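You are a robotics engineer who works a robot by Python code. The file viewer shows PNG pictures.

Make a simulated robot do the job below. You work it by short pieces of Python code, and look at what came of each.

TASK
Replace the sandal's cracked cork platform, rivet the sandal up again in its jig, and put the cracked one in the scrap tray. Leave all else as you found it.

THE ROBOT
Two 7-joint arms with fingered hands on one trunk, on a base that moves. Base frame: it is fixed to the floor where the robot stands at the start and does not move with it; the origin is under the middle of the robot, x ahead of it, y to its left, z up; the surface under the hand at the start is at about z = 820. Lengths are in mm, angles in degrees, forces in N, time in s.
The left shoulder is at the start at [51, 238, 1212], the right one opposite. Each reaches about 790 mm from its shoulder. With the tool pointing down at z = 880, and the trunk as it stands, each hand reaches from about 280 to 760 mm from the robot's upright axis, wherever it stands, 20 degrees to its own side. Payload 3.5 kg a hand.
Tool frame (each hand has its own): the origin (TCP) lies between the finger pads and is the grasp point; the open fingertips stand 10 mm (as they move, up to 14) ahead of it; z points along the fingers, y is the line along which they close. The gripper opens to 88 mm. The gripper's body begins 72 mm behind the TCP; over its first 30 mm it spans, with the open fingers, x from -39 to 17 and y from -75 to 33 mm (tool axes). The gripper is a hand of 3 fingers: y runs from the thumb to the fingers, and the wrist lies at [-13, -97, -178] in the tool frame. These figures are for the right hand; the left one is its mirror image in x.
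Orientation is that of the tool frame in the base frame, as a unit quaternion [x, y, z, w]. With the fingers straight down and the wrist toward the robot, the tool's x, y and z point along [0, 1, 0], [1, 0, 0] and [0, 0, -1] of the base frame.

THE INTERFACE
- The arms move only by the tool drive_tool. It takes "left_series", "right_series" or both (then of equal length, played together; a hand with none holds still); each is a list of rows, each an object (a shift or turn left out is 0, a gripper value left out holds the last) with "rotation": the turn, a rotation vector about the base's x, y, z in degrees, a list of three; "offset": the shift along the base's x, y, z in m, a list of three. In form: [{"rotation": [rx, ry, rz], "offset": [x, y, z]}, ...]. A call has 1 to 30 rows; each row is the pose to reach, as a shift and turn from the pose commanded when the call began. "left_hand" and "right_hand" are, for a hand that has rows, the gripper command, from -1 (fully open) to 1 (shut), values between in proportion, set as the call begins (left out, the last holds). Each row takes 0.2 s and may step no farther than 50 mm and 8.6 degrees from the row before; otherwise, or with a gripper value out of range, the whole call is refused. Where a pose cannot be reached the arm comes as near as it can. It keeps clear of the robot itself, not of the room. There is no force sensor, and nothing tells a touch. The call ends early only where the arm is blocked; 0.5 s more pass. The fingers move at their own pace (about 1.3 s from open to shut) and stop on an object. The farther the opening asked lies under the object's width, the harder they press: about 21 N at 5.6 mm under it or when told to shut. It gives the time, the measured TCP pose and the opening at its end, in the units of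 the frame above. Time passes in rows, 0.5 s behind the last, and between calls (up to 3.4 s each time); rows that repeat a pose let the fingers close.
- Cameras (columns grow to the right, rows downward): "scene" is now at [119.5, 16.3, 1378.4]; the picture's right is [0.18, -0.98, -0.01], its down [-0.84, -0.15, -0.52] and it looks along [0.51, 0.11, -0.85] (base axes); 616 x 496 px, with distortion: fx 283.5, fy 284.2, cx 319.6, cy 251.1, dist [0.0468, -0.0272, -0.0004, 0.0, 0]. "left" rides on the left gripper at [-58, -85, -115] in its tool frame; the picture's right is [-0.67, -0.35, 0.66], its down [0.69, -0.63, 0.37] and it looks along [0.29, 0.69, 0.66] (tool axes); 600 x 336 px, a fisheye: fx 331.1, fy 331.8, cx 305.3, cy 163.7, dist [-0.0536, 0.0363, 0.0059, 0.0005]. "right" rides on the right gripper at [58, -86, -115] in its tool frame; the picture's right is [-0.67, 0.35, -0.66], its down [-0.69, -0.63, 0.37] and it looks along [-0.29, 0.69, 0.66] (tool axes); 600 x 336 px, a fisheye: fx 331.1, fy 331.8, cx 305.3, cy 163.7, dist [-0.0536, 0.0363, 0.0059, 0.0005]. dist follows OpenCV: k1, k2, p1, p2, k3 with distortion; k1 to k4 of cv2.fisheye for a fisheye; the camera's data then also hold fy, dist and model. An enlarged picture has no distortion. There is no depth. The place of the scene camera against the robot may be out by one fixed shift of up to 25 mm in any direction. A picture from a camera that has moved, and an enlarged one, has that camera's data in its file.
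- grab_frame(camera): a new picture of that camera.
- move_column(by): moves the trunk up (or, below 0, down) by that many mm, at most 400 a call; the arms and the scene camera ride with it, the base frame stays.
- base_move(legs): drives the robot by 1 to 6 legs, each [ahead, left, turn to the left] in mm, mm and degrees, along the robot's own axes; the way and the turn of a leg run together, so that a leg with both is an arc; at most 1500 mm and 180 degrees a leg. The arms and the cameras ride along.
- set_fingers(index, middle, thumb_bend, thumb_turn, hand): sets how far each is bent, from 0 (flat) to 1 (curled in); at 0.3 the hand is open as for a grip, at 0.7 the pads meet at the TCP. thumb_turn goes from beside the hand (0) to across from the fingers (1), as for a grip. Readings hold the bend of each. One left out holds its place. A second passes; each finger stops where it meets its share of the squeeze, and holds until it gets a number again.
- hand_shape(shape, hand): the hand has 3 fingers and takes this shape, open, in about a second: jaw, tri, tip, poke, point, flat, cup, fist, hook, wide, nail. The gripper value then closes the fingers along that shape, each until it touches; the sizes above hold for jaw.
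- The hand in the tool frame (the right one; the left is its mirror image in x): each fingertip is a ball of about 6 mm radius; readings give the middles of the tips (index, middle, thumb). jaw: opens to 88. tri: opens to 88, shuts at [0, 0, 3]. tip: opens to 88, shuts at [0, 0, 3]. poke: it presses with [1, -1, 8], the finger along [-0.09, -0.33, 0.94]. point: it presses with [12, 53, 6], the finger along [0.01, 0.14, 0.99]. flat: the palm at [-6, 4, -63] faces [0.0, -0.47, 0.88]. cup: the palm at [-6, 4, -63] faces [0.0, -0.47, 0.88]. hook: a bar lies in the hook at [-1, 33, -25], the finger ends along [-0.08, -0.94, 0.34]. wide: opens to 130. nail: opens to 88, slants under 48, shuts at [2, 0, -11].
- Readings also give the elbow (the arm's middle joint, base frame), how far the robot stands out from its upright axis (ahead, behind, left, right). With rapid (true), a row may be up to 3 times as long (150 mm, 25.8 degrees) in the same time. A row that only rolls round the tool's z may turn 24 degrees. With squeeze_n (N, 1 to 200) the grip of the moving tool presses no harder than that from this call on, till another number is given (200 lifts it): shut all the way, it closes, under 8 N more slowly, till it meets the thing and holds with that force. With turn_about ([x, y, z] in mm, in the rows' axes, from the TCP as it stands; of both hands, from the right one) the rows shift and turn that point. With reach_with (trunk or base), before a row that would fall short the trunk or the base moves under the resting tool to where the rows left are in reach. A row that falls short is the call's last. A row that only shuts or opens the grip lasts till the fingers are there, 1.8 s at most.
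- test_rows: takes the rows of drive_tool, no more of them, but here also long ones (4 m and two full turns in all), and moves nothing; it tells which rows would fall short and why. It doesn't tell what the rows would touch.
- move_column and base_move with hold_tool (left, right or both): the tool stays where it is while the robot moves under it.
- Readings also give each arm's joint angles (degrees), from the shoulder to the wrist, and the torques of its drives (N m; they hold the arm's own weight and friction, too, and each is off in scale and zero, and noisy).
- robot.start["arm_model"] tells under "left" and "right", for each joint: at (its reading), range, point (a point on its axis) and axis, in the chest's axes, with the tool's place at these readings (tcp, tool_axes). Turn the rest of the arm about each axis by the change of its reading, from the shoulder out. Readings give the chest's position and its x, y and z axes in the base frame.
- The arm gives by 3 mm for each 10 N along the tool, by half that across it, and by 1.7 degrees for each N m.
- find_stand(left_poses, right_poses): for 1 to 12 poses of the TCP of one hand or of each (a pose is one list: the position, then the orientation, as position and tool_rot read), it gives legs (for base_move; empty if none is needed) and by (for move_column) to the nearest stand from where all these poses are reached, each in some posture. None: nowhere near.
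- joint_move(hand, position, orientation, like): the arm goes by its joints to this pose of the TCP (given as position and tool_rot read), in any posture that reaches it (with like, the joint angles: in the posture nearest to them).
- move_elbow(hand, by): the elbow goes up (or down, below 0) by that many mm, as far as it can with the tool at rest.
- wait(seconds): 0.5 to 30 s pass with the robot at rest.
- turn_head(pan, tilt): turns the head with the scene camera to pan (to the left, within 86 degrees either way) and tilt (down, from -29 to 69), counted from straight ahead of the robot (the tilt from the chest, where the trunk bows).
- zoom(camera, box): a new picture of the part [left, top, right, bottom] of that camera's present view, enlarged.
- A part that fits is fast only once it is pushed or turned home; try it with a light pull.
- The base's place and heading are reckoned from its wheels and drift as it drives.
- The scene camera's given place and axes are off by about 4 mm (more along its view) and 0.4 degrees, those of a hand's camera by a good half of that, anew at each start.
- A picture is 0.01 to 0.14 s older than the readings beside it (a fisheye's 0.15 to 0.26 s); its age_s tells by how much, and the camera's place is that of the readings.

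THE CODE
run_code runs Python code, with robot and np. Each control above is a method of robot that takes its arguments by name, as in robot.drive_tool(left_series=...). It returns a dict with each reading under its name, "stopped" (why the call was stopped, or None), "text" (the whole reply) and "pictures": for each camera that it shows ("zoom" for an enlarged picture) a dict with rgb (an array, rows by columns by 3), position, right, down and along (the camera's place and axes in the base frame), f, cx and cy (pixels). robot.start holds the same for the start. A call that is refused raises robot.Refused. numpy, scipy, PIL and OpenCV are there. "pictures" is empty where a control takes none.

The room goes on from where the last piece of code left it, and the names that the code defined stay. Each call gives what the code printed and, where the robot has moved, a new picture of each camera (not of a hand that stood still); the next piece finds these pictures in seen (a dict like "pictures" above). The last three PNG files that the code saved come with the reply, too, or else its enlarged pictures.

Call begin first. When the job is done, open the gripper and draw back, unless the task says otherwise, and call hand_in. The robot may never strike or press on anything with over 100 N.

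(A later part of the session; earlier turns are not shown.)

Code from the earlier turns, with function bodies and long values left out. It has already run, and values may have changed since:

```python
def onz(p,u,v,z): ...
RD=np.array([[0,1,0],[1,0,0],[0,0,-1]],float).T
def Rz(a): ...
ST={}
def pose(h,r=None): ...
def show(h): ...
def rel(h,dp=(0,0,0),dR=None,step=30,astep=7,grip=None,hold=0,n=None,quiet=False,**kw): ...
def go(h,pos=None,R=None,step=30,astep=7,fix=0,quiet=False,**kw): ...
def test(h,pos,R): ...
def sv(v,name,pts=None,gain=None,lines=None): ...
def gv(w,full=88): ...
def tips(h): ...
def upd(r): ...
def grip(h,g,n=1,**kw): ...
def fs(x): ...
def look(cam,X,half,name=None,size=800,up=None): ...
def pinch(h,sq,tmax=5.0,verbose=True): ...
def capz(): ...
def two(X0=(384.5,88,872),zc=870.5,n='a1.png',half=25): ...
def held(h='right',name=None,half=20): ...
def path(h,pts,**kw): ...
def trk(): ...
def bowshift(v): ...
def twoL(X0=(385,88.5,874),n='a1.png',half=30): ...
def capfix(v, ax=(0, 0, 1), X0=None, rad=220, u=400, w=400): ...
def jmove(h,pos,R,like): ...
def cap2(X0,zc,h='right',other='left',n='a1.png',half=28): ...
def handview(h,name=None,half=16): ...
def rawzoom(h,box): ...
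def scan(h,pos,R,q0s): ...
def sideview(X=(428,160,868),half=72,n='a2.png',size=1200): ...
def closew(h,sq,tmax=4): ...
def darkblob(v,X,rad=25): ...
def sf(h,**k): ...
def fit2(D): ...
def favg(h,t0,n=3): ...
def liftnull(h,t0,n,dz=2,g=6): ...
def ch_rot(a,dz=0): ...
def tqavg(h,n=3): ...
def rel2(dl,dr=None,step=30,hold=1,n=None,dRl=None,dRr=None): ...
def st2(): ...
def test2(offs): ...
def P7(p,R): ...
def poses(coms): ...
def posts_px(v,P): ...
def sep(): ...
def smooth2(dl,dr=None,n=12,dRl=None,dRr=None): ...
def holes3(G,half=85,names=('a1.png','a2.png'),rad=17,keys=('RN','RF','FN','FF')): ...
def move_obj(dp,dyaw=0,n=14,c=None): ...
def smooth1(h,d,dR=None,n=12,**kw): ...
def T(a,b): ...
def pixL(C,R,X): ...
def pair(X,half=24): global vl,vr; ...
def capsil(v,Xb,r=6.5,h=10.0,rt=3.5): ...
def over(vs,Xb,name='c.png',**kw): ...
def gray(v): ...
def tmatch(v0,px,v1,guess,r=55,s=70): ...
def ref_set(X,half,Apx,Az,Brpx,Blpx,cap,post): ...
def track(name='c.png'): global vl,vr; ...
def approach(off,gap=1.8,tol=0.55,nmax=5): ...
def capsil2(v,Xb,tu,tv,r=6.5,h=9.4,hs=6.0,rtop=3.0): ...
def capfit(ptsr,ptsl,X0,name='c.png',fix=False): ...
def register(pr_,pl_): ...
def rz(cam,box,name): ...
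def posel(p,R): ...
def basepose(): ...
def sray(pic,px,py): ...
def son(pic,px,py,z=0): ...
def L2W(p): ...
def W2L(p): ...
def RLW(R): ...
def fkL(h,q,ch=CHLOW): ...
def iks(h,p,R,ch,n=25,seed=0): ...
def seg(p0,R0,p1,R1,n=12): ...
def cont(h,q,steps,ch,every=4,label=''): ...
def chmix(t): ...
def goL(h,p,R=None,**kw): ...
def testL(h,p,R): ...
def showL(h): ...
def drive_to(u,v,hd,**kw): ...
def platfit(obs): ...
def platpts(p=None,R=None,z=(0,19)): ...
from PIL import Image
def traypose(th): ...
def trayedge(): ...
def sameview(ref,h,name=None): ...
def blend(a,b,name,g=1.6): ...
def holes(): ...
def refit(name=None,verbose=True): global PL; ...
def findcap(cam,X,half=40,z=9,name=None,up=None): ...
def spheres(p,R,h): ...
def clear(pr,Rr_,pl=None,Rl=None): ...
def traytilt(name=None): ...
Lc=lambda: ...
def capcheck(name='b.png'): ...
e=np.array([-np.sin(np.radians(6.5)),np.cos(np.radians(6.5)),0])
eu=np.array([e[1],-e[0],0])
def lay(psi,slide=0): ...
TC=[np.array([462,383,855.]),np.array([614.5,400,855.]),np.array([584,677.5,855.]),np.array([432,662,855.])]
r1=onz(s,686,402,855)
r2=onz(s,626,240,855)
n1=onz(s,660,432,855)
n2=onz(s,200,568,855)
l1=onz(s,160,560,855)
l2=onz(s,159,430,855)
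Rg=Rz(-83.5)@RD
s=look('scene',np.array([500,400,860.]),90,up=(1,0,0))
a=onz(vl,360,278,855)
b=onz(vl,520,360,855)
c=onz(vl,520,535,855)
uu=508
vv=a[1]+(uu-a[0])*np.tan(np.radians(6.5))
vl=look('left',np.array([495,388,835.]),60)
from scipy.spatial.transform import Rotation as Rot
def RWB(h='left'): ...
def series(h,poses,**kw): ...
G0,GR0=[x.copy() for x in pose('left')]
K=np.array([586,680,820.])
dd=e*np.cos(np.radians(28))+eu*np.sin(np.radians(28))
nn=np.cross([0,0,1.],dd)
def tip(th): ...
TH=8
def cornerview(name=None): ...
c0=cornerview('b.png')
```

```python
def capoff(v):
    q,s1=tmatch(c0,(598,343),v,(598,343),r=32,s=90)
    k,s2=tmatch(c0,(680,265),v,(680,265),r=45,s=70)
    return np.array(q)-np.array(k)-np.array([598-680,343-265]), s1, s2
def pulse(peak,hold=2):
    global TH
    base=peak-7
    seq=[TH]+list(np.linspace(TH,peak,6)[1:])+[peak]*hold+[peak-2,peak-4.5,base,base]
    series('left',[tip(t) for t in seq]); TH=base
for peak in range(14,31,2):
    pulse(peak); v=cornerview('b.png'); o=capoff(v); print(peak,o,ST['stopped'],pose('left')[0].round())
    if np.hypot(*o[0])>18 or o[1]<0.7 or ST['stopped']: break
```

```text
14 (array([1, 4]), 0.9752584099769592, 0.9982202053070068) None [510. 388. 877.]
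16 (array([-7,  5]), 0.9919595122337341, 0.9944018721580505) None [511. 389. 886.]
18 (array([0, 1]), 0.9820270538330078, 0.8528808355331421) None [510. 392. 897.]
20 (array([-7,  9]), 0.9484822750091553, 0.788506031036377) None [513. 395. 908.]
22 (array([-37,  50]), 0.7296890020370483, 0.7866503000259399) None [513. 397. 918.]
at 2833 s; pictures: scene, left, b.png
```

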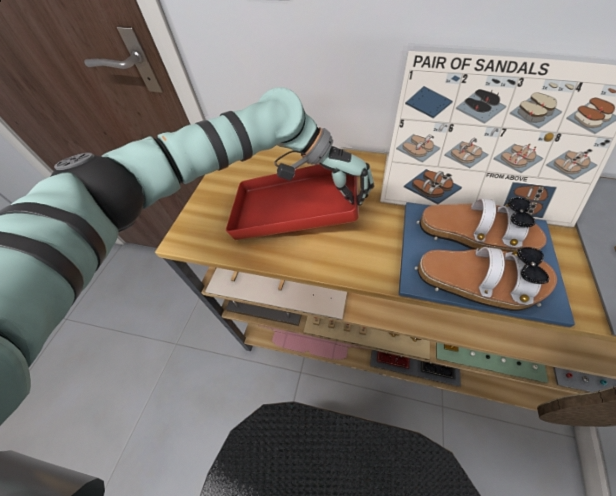

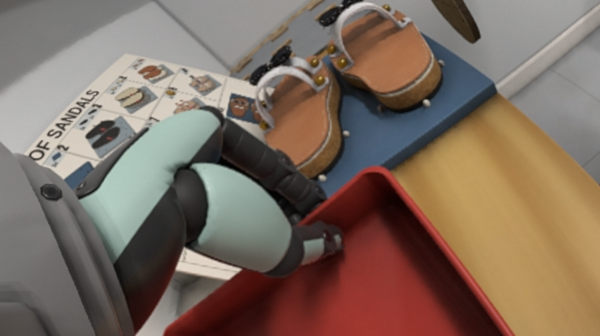

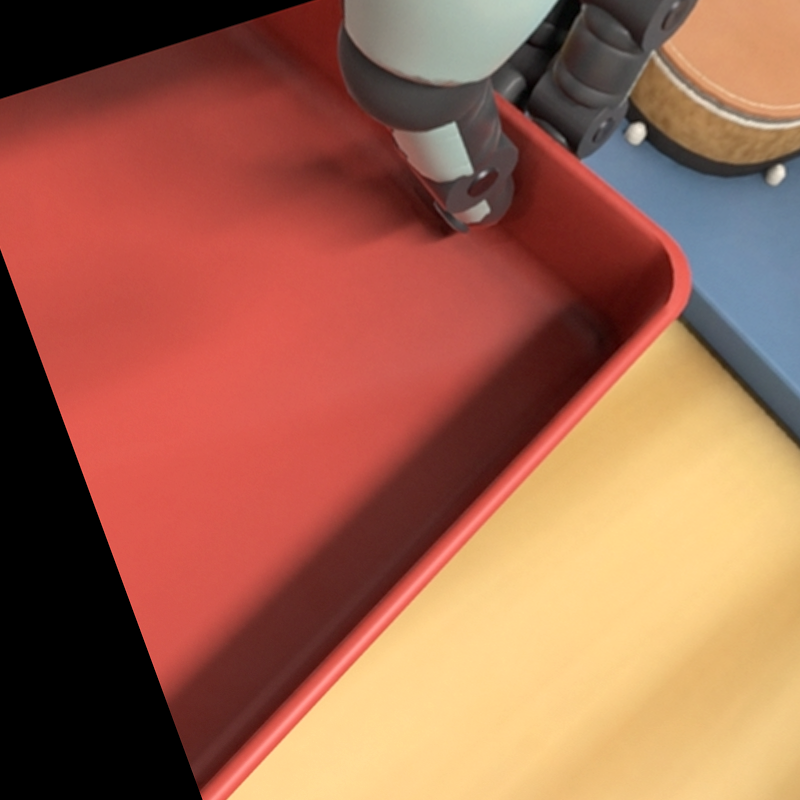

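```python
series('left',[tip(t) for t in np.linspace(TH,0,14)]+[tip(0)]); TH=0
show('left')
s=look('scene',np.array([523,531,840.]),170,up=(1,0,0)); sv(s,'a.png',pts=TC)
```

```text
left pos [507.1 382.4 840.8] rot [  0.1  -0.1 -83.5] w 0.5 elbow [ 297.  667. 1085.] q [70.6, 33.0, -69.5, 66.5, 117.6, -59.4, -33.1] chestz 1176.2 stopped None
at 2837 s; pictures: scene, left, a.png
```

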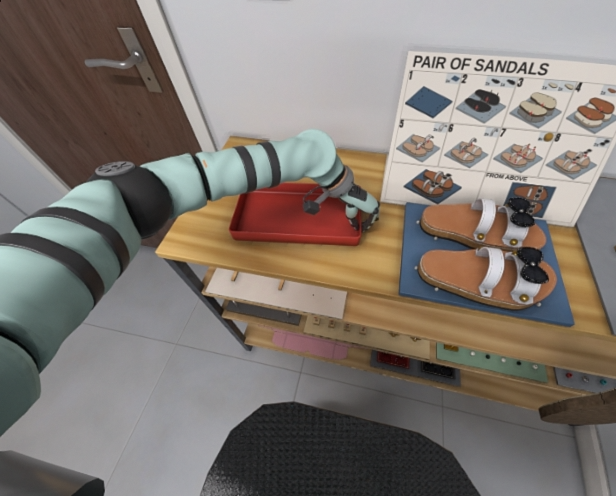

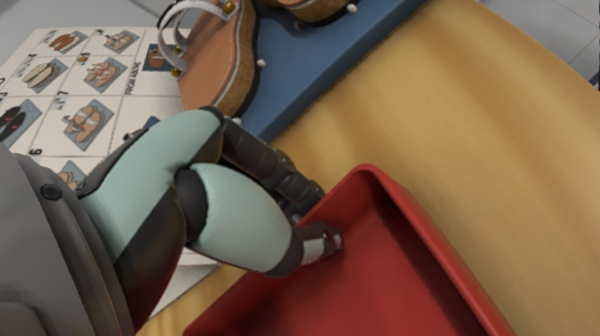

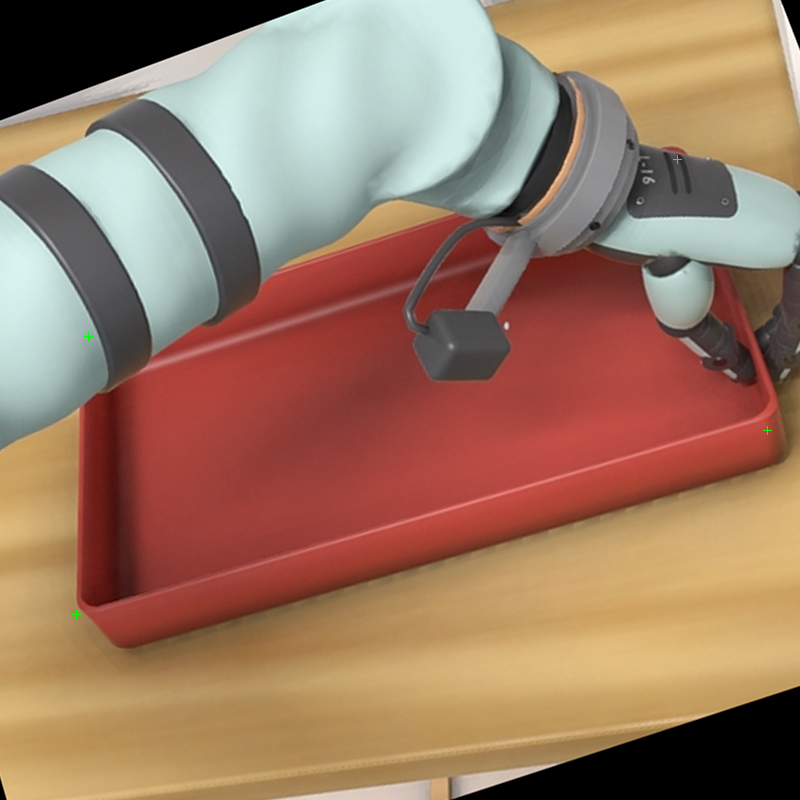

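```python
grip('left',gv(22),n=3,squeeze_n=12)
rel('left',(0,0,70),step=12,quiet=True)
go('left',np.array([520,610,940.]),Rg,step=25)
vl=look('left',np.array([470,540,825.]),150); sv(vl,'b.png',gain=1.3)
```

```text
grip 0.5 w 21.0 [0.6, 0.6, 0.6, 1.0] [[-3.9, 15.9, 3.4], [8.7, 16.9, 3.7], [-0.4, -17.0, 2.4]] [507.5 383.8 840.5]
left pos [517.5 610.  941.5] rot [ -0.6  -0.  -83.4] w 21.0 elbow [ 243.  789. 1141.] q [68.1, 60.5, -59.2, 69.5, 142.1, -83.3, -44.8] chestz 1175.4 stopped None
at 2845 s; pictures: scene, left, b.png
```

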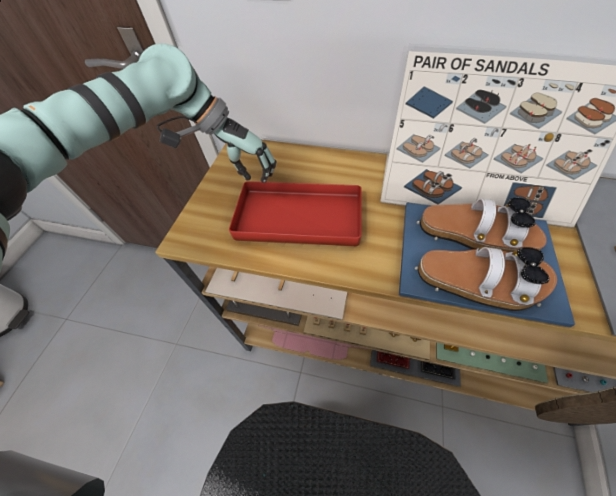

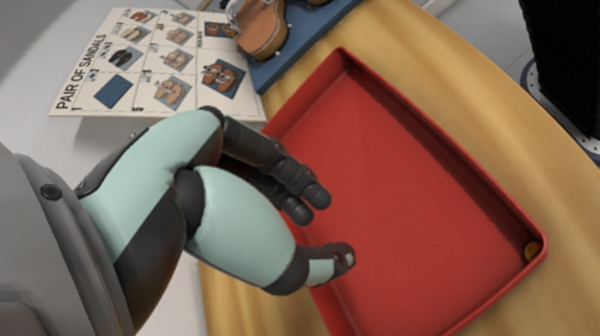

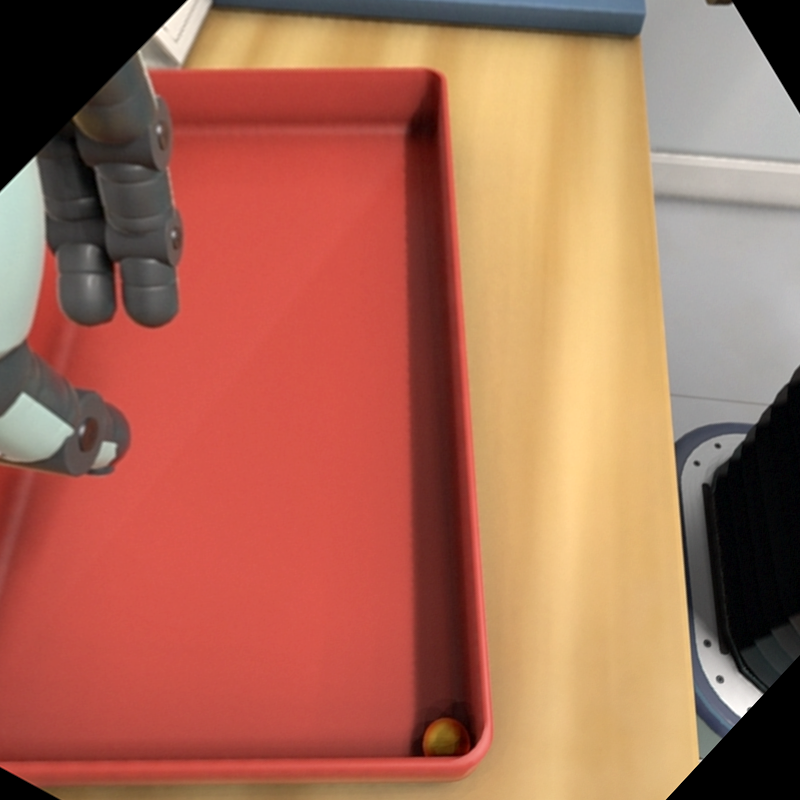

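```python
a=onz(vl,456,200,855); b=onz(vl,481,660,855); print(a,b,np.degrees(np.arctan2(-(b[0]-a[0]),b[1]-a[1])))
print('cap',onz(vl,446,740,831))
v2=look('left',onz(vl,446,740,831),25); sv(v2,'a.png',gain=1.5)
Rn=Rz(7)@RD
vv=545; uu=a[0]+(b[0]-a[0])*(vv-a[1])/(b[1]-a[1]); print(uu,vv)
go('left',np.array([uu,vv,900.]),Rn,step=20,astep=7)
vl=look('left',np.array([uu+20,vv+50,840.]),110); sv(vl,'b.png',gain=1.3,pts=[a,b,np.array([uu,vv,855.])])
```

```text
[456.89 463.59 855.  ] [435.73 638.24 855.  ] 6.908104450904446
cap [442.37 655.43 831.  ]
447.0267895541866 545
left pos [448.6 543.1 901.9] rot [-0.1 -0.2  7.1] w 21.0 elbow [ 233.  802. 1144.] q [68.9, 64.1, -74.7, 120.2, 64.6, -87.9, 114.0] chestz 1174.5 stopped None
at 2848 s; pictures: scene, left, a.png, b.png
```

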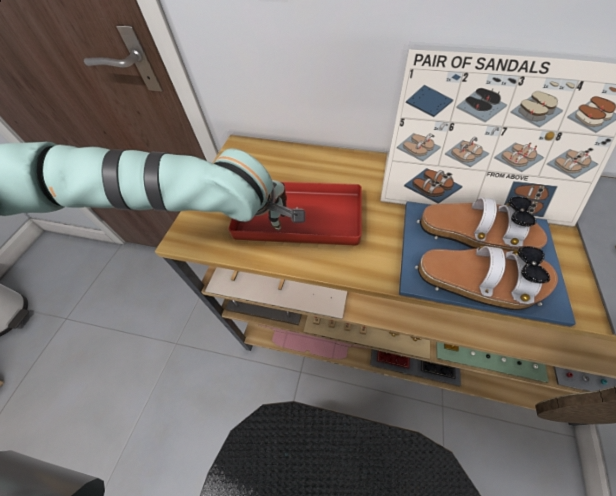

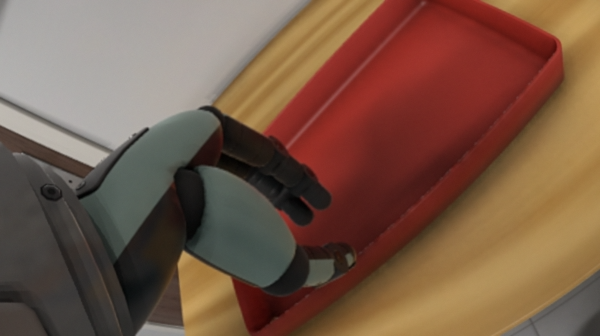

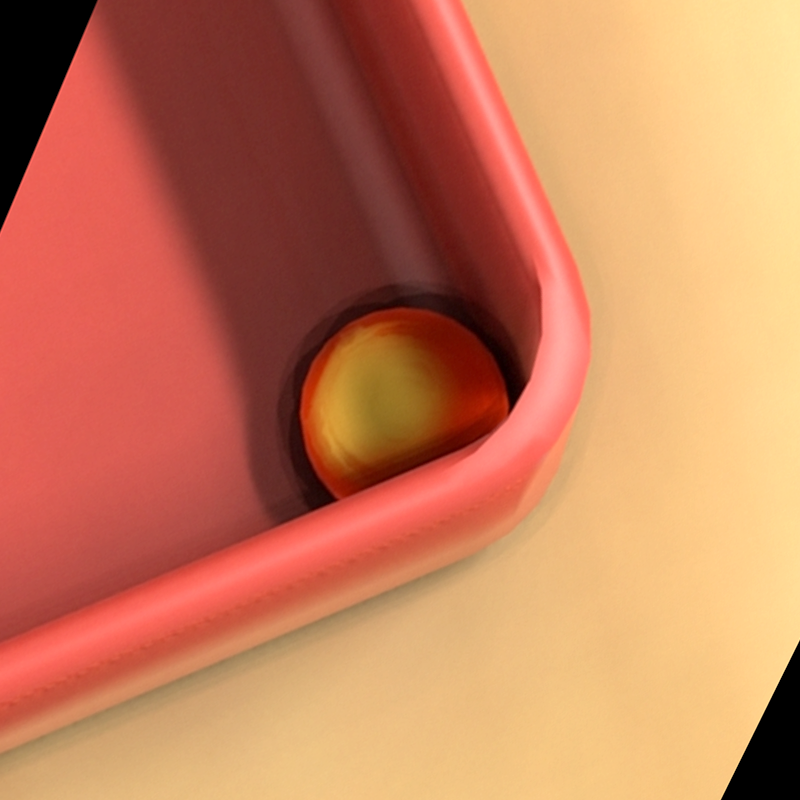

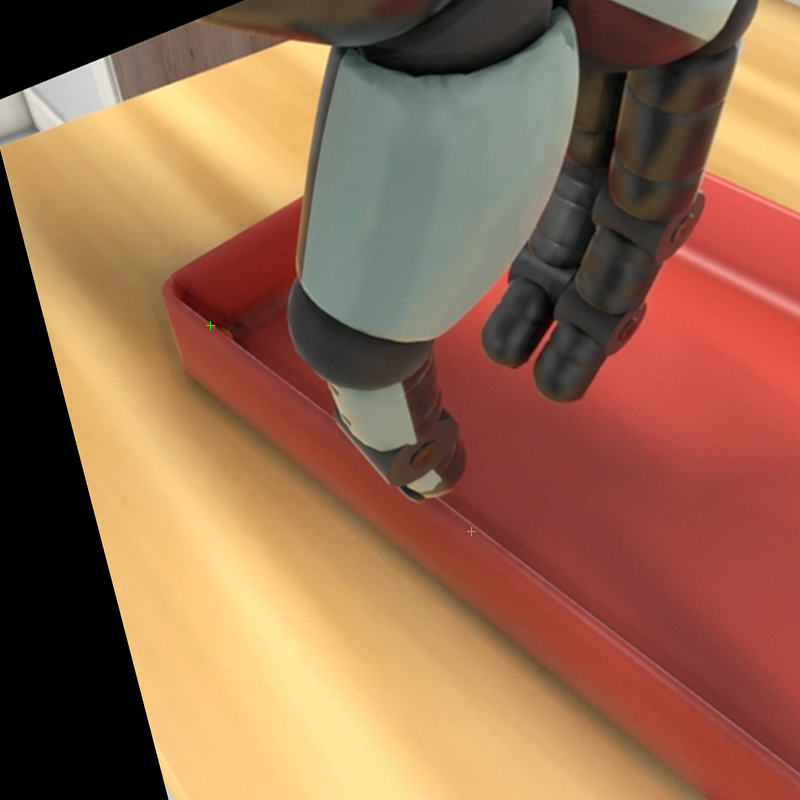

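```python
go('left',np.array([492,668,900.]),Rg,step=20,astep=7)
vl=look('left',np.array([480,665,845.]),70)
s=look('scene',np.array([480,665,860.]),90,up=(1,0,0)); sv(s,'a.png',pts=list(tips('left')))
sv(vl,'b.png',gain=1.3,pts=[np.array([500,672,855.]),np.array([460,667,855.])])
```

```text
left pos [491.2 668.2 899.9] rot [  0.    0.  -83.7] w 21.0 elbow [ 212.  813. 1140.] q [63.0, 66.8, -63.7, 70.2, 146.8, -79.1, -56.9] chestz 1176.7 stopped None
at 2852 s; pictures: scene, left, a.png, b.png
```

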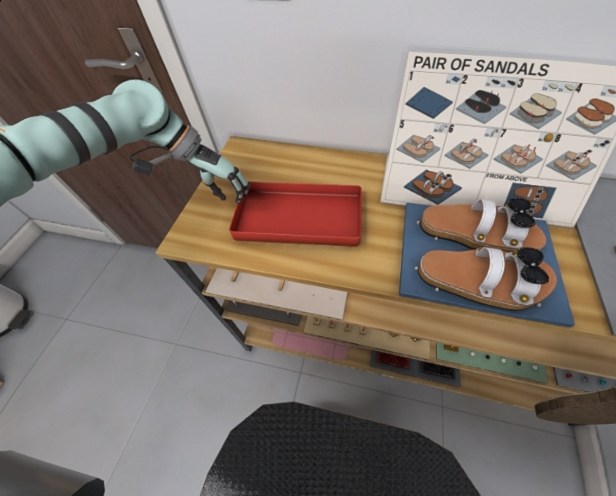

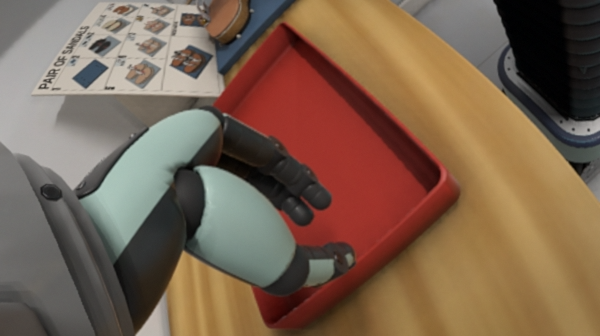

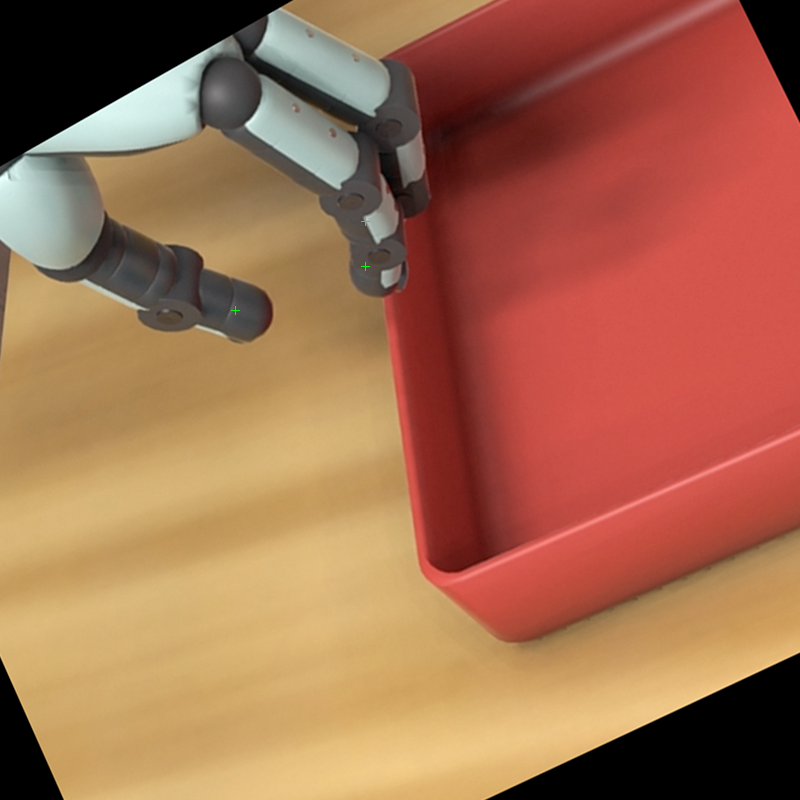

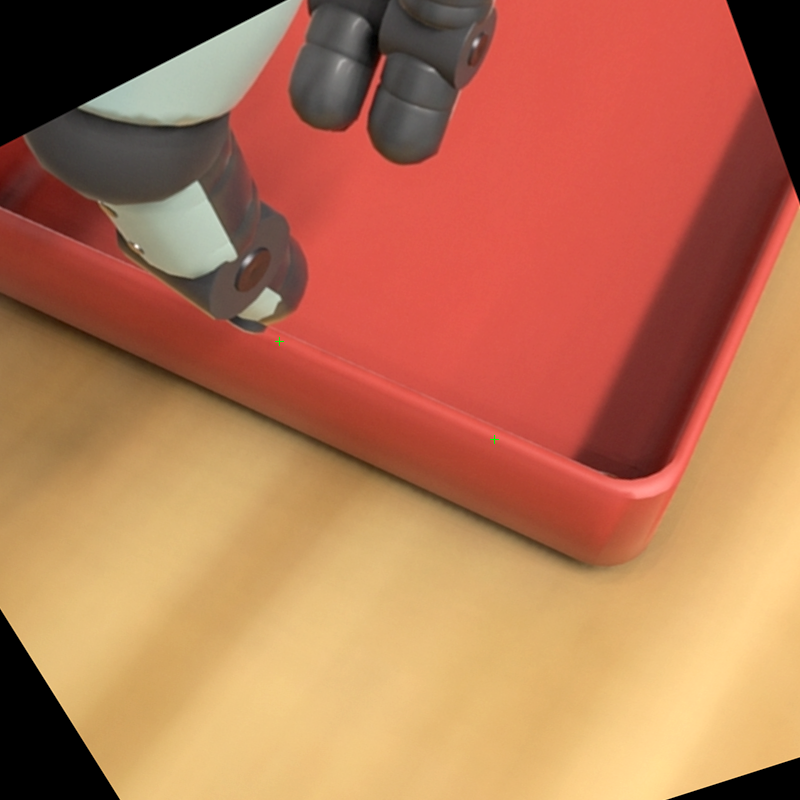

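```python
go('left',np.array([495,671,865.]),Rg,step=10,quiet=True)
go('left',np.array([495,671,838.5]),Rg,step=6)
closew('left',12)
G0,GR0=[x.copy() for x in pose('left')]
K=G0*[1,1,0]-e*284+[0,0,820]; dd=-e; nn=np.cross([0,0,1.],dd)
series('left',[tip(t) for t in (0,0.5,1.5,3,4.5,6,7.5,9,10,10)]); TH=10
def trayview(name=None,X=(470,540,826.),half=150):
    p,R=pose('left'); X=p+R@(GR0.T@(np.array(X)-G0))
    v=look('left',X,half,up=R@GR0.T@np.array([0,0,1.]))
    if name: sv(v,name,gain=1.3)
    return v
def pulse2(peak,base=10,hold=0):
    global TH
    seq=[TH]+list(np.linspace(TH,peak,7)[1:])+[peak]*hold+[peak-3,peak-6.5,base,base]
    series('left',[tip(t) for t in seq]); TH=base
ims=[trayview()['rgb']]
for peak in (19.5,20.5,21.5):
    pulse2(peak,hold=1); ims.append(trayview()['rgb']); print(peak,ST['stopped'])
Image.fromarray(np.vstack([np.hstack(ims[:2]),np.hstack(ims[2:])])).resize((1200,1200)).save('/tmp/m.png')
```

```text
left pos [496.2 671.5 839. ] rot [  0.2   0.  -83.3] w 21.0 elbow [ 224.  797. 1109.] q [60.0, 61.1, -65.6, 62.4, 145.7, -75.4, -64.5] chestz 1173.2 stopped None
close [0.0, 0.0] [[-6.0, 4.2, 2.8], [10.0, 5.1, 2.5], [0.5, -5.6, 2.8]]
19.5 None
20.5 None
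21.5 None
at 2870 s; pictures: scene, left, m.png
```

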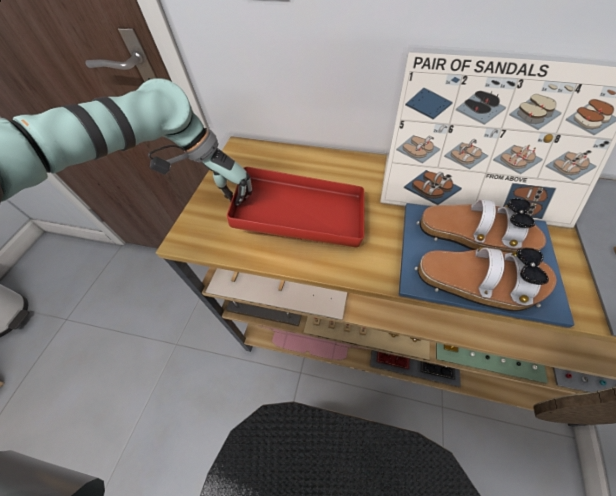

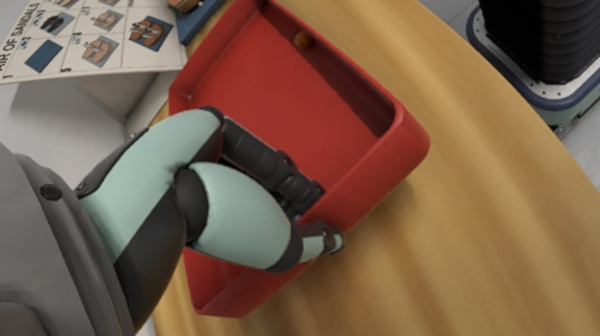

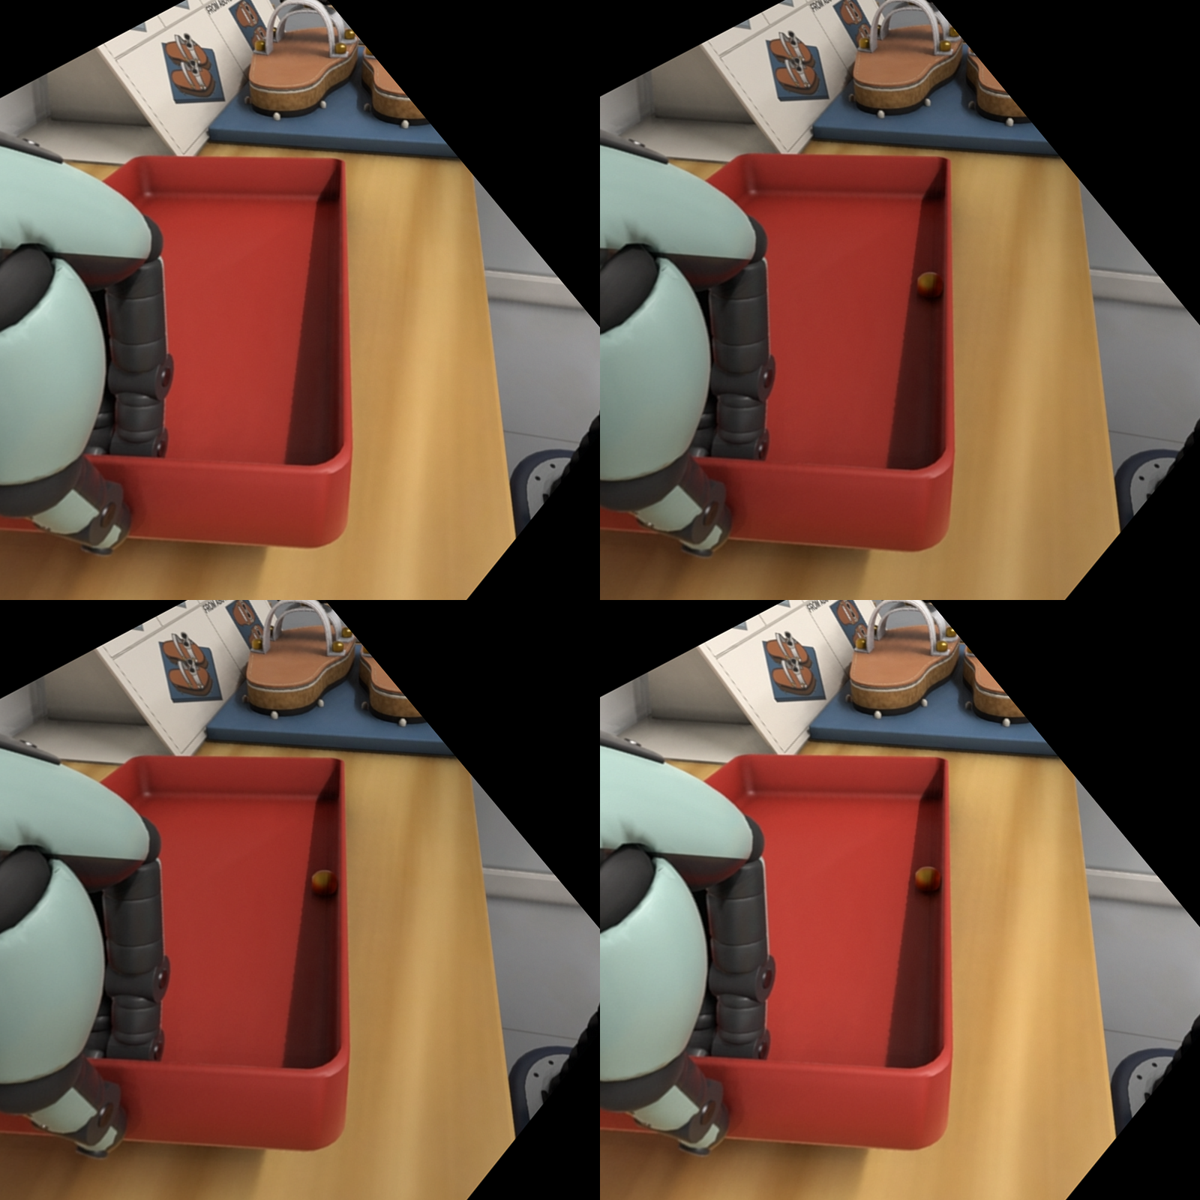

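```python
series('left',[tip(t) for t in np.linspace(TH,0,10)]+[tip(0)]); TH=0
grip('left',gv(22),n=3,squeeze_n=12)
rel('left',(0,0,70),step=12,quiet=True)
go('left',np.array([510,510,930.]),Rg,step=25)
vl=look('left',np.array([470,500,825.]),110); sv(vl,'b.png',gain=1.3)
s=look('scene',np.array([523,531,840.]),170,up=(1,0,0)); sv(s,'a.png',pts=TC)
```

```text
grip 0.5 w 19.4 [0.6, 0.59, 0.61, 1.0] [[-4.6, 16.9, 3.7], [9.7, 17.3, 4.1], [-0.1, -16.9, 3.2]] [495.5 670.8 839.5]
left pos [510.7 511.2 928.5] rot [ -0.    0.2 -83.5] w 19.4 elbow [ 272.  757. 1151.] q [75.3, 55.0, -70.7, 77.3, 135.5, -68.2, -38.2] chestz 1175.5 stopped None
at 2880 s; pictures: scene, left, b.png, a.png
```

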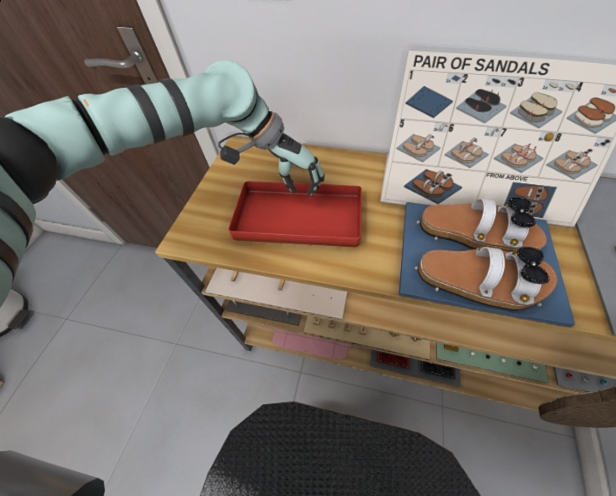

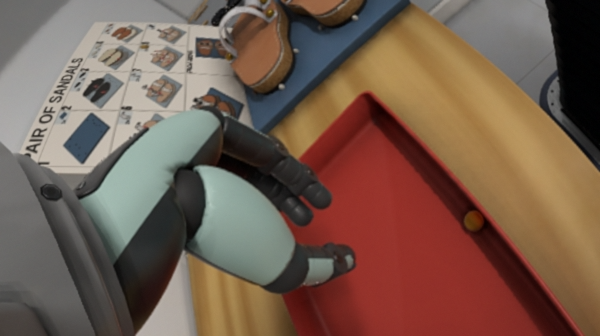

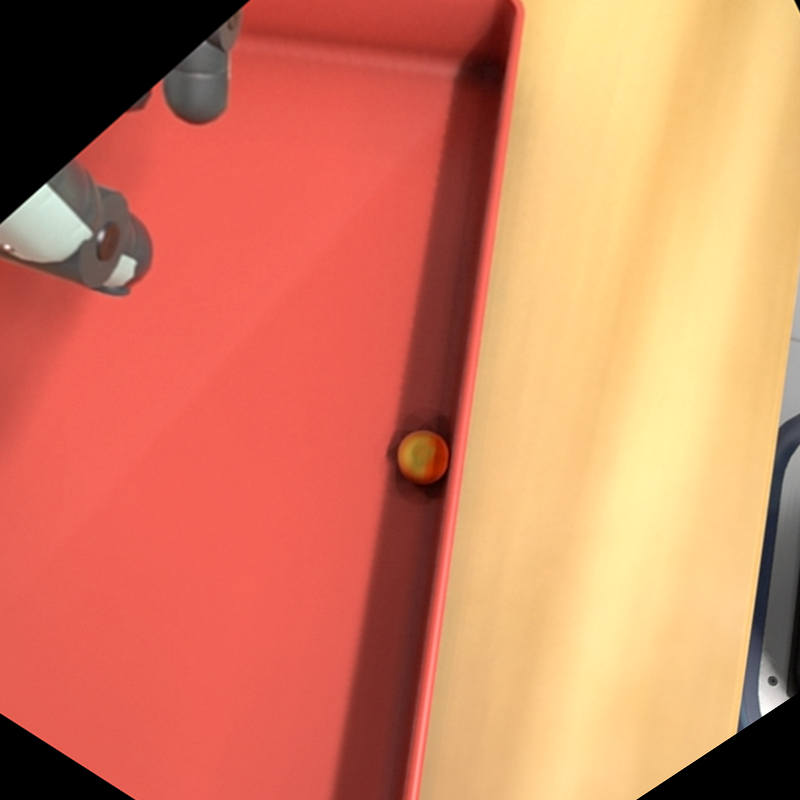

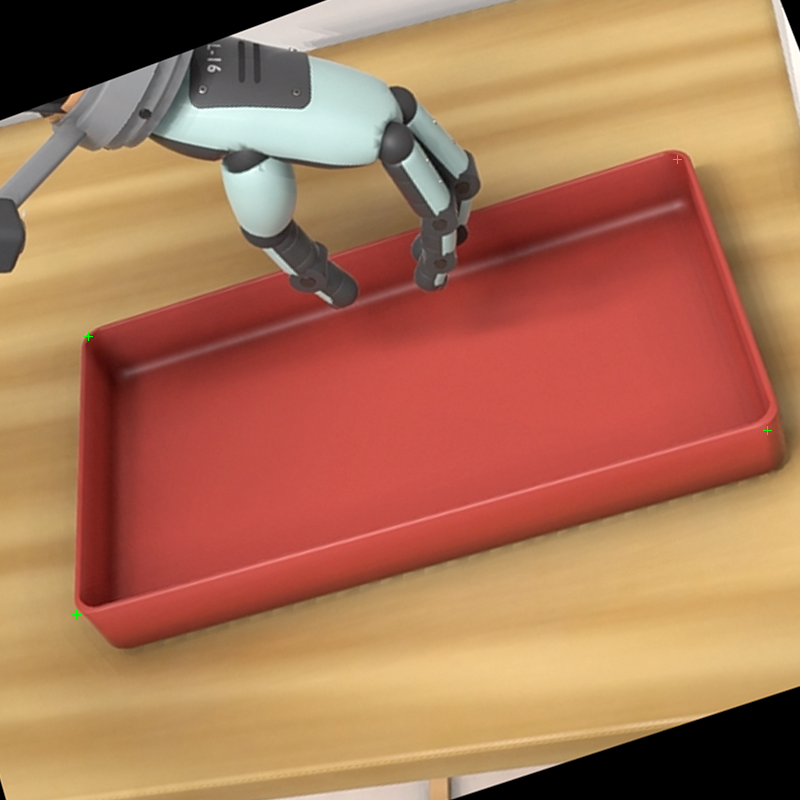

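```python
CP=onz(vl,422,457,831); a=onz(vl,492,200,855); b=onz(vl,422,720,855); print(CP,a,b)
vv=560; uu=a[0]+(b[0]-a[0])*(vv-a[1])/(b[1]-a[1]); print(uu,vv)
go('left',np.array([uu,vv,900.]),Rn,step=20,astep=7)
go('left',np.array([uu,vv,865.]),Rn,step=10,quiet=True)
go('left',np.array([uu,vv,839.5]),Rn,step=6)
closew('left',12)
G0,GR0=[x.copy() for x in pose('left')]
K=G0*[1,1,0]+eu*157+[0,0,820]; dd=eu; nn=np.cross([0,0,1.],dd)
for th in (12,25): test('left',*tip(th))
series('left',[tip(t) for t in (0,0.5,1.5,3,4.5,6,7.5,9,10,10)]); TH=10
trayview('b.png',X=(500,505,826.),half=90)
```

```text
[459.19 516.27 831.  ] [458.77 450.79 855.  ] [442.27 579.14 855.  ]
444.7290580984992 560
left pos [444.6 559.1 900.8] rot [-0.3 -0.5  6.7] w 19.4 elbow [ 227.  806. 1175.] q [74.4, 67.5, -83.9, 120.9, 61.3, -80.5, 115.2] chestz 1178.4 stopped None
left pos [447.1 561.8 839.6] rot [ 0.  -0.2  6.8] w 19.4 elbow [ 233.  798. 1136.] q [67.5, 62.7, -85.4, 114.4, 51.9, -76.0, 115.1] chestz 1178.3 stopped None
close [0.4, 0.4] [[-5.1, 4.5, 3.0], [9.0, 4.5, 2.7], [0.3, -5.5, 1.0]]
every row is in reach
left fingertips at the last pose, as now bent (base frame): [[647.0, 400.0, 868.0], [651.0, 414.0, 868.0], [639.0, 408.0, 871.0]]
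every row is in reach
left fingertips at the last pose, as now bent (base frame): [[661.0, 397.0, 900.0], [665.0, 410.0, 900.0], [654.0, 404.0, 905.0]]
at 2890 s; pictures: scene, left, b.png
```

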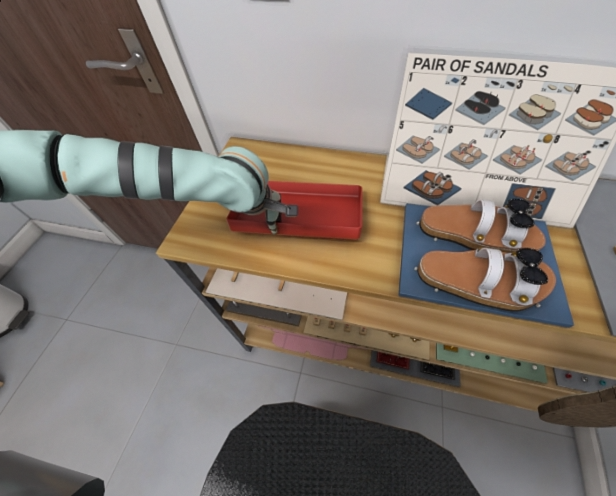

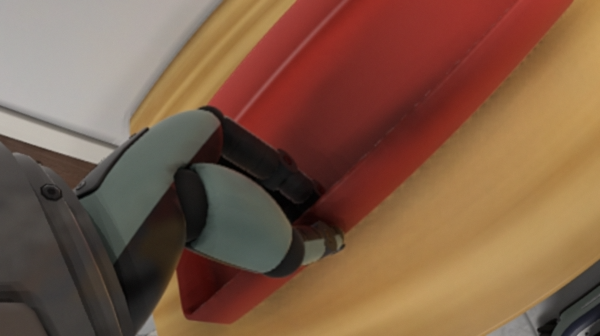

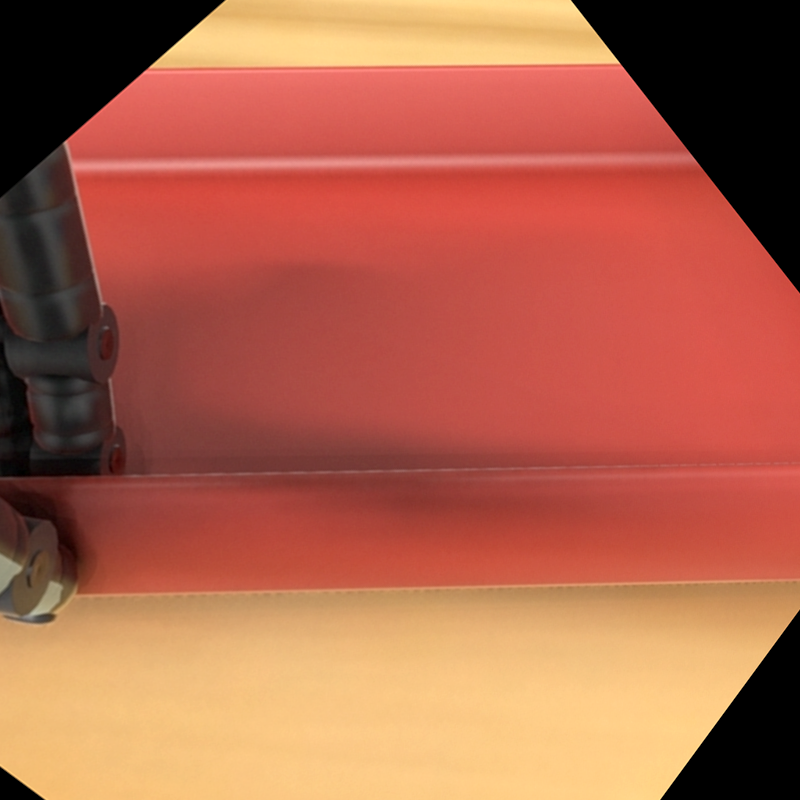

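```python
def capseen(v):
    im=v['rgb'][190:460,140:690].astype(float)
    m=(im[...,1]>1.45*im[...,2])&(im[...,1]>45)
    ys,xs=np.where(m)
    return int(m.sum()), (xs.mean()+140,ys.mean()+190) if m.sum() else None
print(capseen(trayview(X=(500,505,826.),half=90)))
for peak in np.arange(18,27,1.0):
    pulse2(peak,hold=1); v=trayview('b.png',X=(500,505,826.),half=90); o=capseen(v); print(peak,o,ST['stopped'])
    if o[0]>60 or ST['stopped']: break
```

```text
(0, None)
18.0 (0, None) None
19.0 (0, None) None
20.0 (0, None) None
21.0 (0, None) None
22.0 (0, None) None
23.0 (0, None) None
24.0 (0, None) None
25.0 (0, None) None
Traceback (most recent call last):
  File "code437", line 8, in <module>
    pulse2(peak,hold=1); v=trayview('b.png',X=(500,505,826.),half=90); o=capseen(v); print(peak,o,ST['stopped'])
    ~~~~~~^^^^^^^^^^^^^
  File "code434", line 15, in pulse2
    series('left',[tip(t) for t in seq]); TH=base
    ~~~~~~^^^^^^^^^^^^^^^^^^^^^^^^^^^^^^
  File "code428", line 9, in series
    return upd(robot.drive_tool(**{h+'_series':rows},**kw))
               ~~~~~~~~~~~~~~~~^^^^^^^^^^^^^^^^^^^^^^^^^^^
Refused: row 10 steps farther than a row can; nothing moved
at 2917 s; pictures: scene, b.png
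```

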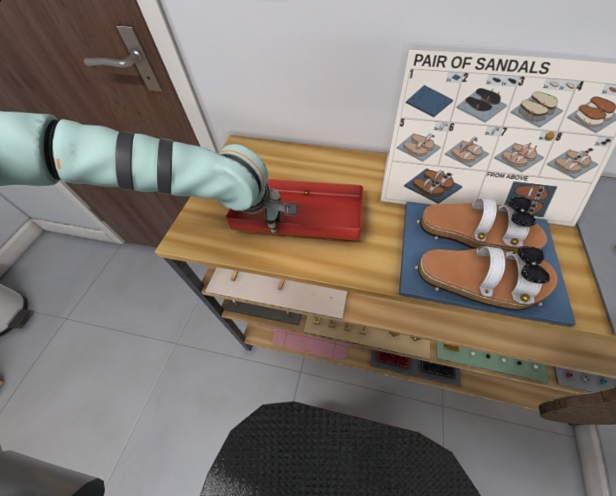

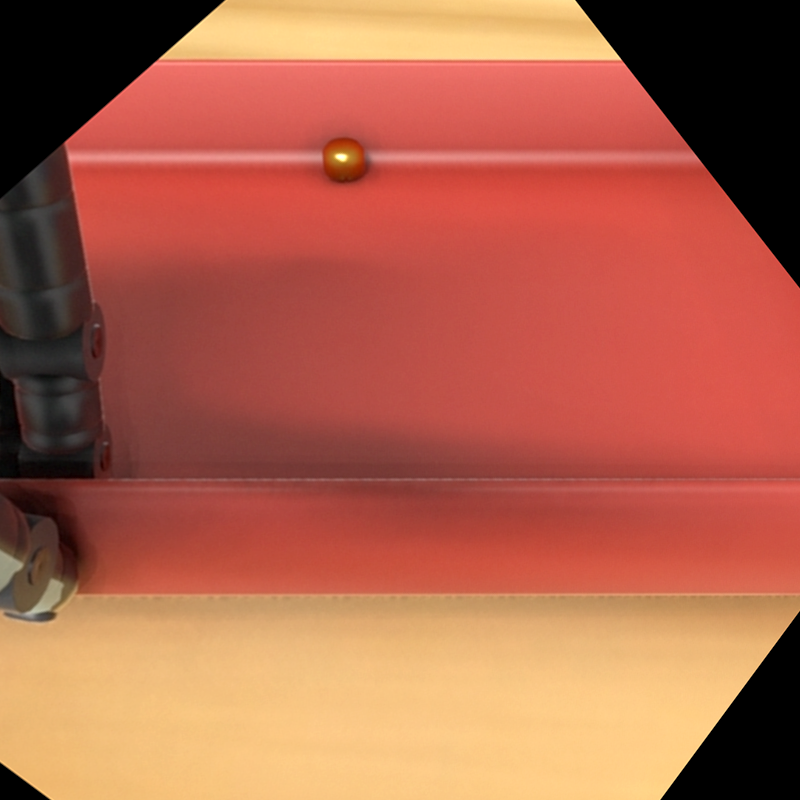

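```python
series('left',[tip(t) for t in np.linspace(TH,0,10)]+[tip(0)]); TH=0
grip('left',gv(22),n=3,squeeze_n=12)
rel('left',(0,0,80),step=12,quiet=True)
go('left',np.array([420,680,1000.]),Rz(-40)@RD,step=25)
s=look('scene',np.array([523,531,840.]),170,up=(1,0,0)); sv(s,'a.png',pts=TC)
upd(robot.turn_head(pan=-45,tilt=40))
s=look('scene',np.array([480,-280,827.]),260,'b.png',up=(1,0,0))
```

```text
grip 0.5 w 21.9 [0.6, 0.61, 0.6, 1.0] [[-4.8, 16.3, 2.8], [9.3, 16.7, 2.6], [0.1, -17.2, 2.2]] [447.3 560.6 840.4]
left pos [ 420.9  676.5 1000. ] rot [ -0.3   0.2 -40. ] w 21.9 elbow [ 104.  868. 1261.] q [83.2, 99.0, -86.3, 113.8, 119.8, -42.8, -3.3] chestz 1174.8 stopped None
at 2929 s; pictures: scene, left, a.png, b.png
```

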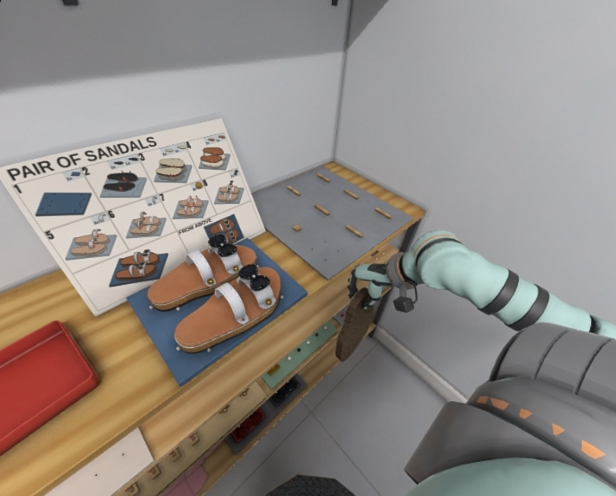

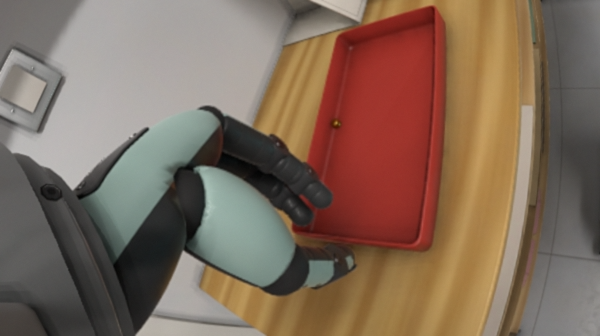

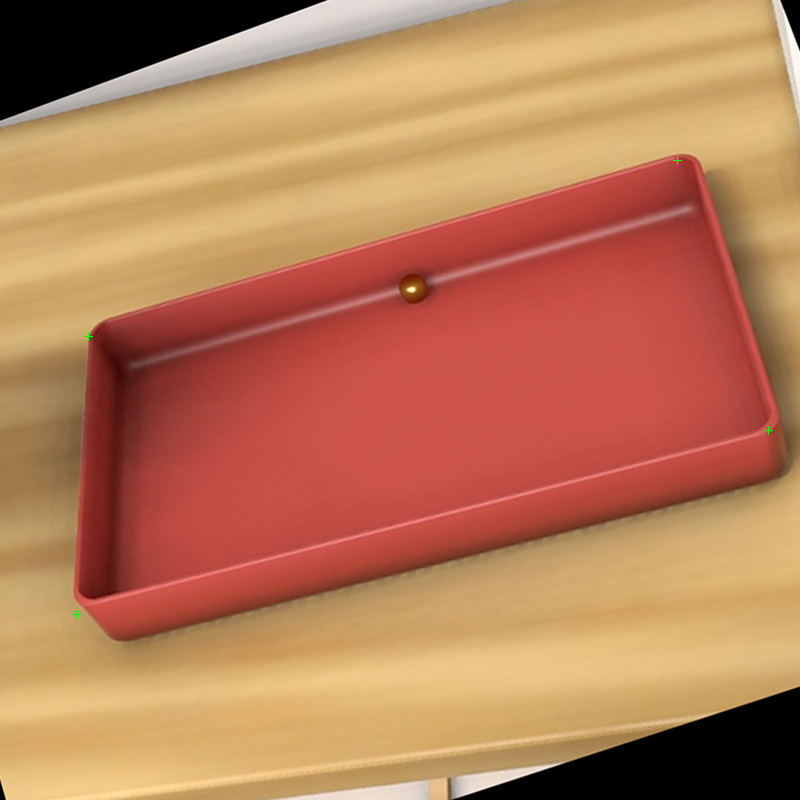

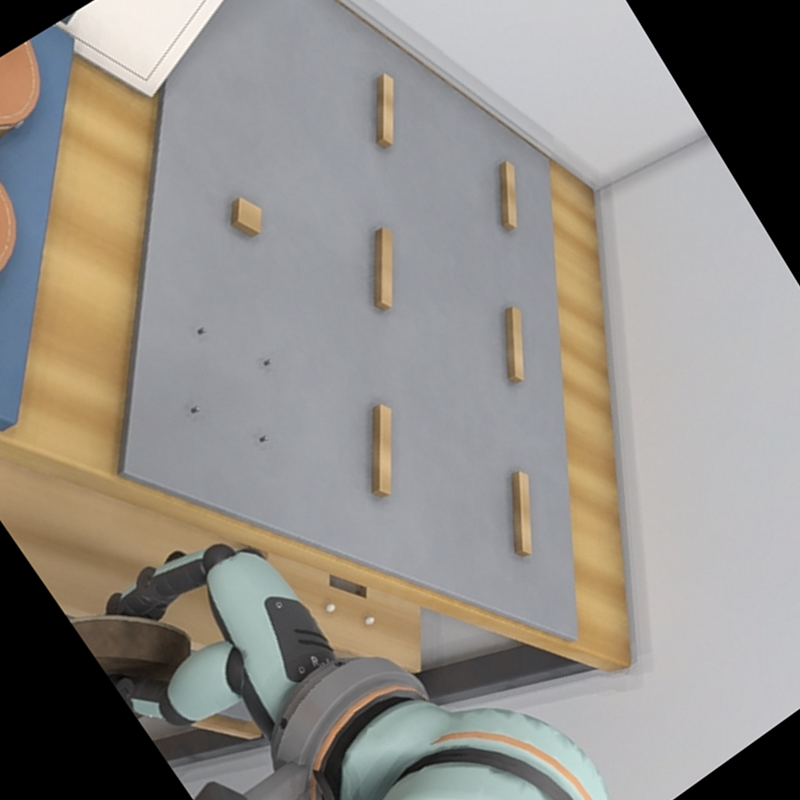

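```python
upd(robot.turn_head(pan=65,tilt=35))
go('left',np.array([330,640,1000.]),Rz(-30)@RD,step=25)
upd(robot.move_elbow(hand='left',by=-200)); showL('left'); print(ST['stands out'])
r=robot.grab_frame(camera='scene')
s=look('scene',np.array([100,1300,200.]),900,up=(0,0,1)); 
sv(s,'a.png',pts=[np.array([u,v,0.]) for u in (-400,-100,200,500) for v in (900,1200,1500)])
refit()
```

```text
left pos [330.2 642.  999. ] rot [  0.1  -0.2 -30. ] w 21.9 elbow [  41.  873. 1272.] q [81.4, 111.1, -85.9, 140.2, 87.9, -40.5, 37.1] chestz 1174.9 stopped None
left L pos [368.5 292.  999.1] z [ 0.  0. -1.] y [ 0.87 -0.5   0.  ] w 21.9 q [ 81. 111. -86. 140.  88. -41.  37.] elb [  81.  525. 1274.] chest 1176
[421.0, 260.0, 599.0, 547.0]
platform in tool [-3.2 -0.6  7.   2.4 -9.9 -0.8] rms px 0.7
{'RF': (323, 502), 'FF': (369, 570), 'RN': (664, 260), 'FN': (651, 368)} lowest [233.4 -43.5 671.7] rel TCP [ -18.9    6.2 -210.2]
at 2934 s; pictures: scene, left, a.png
```

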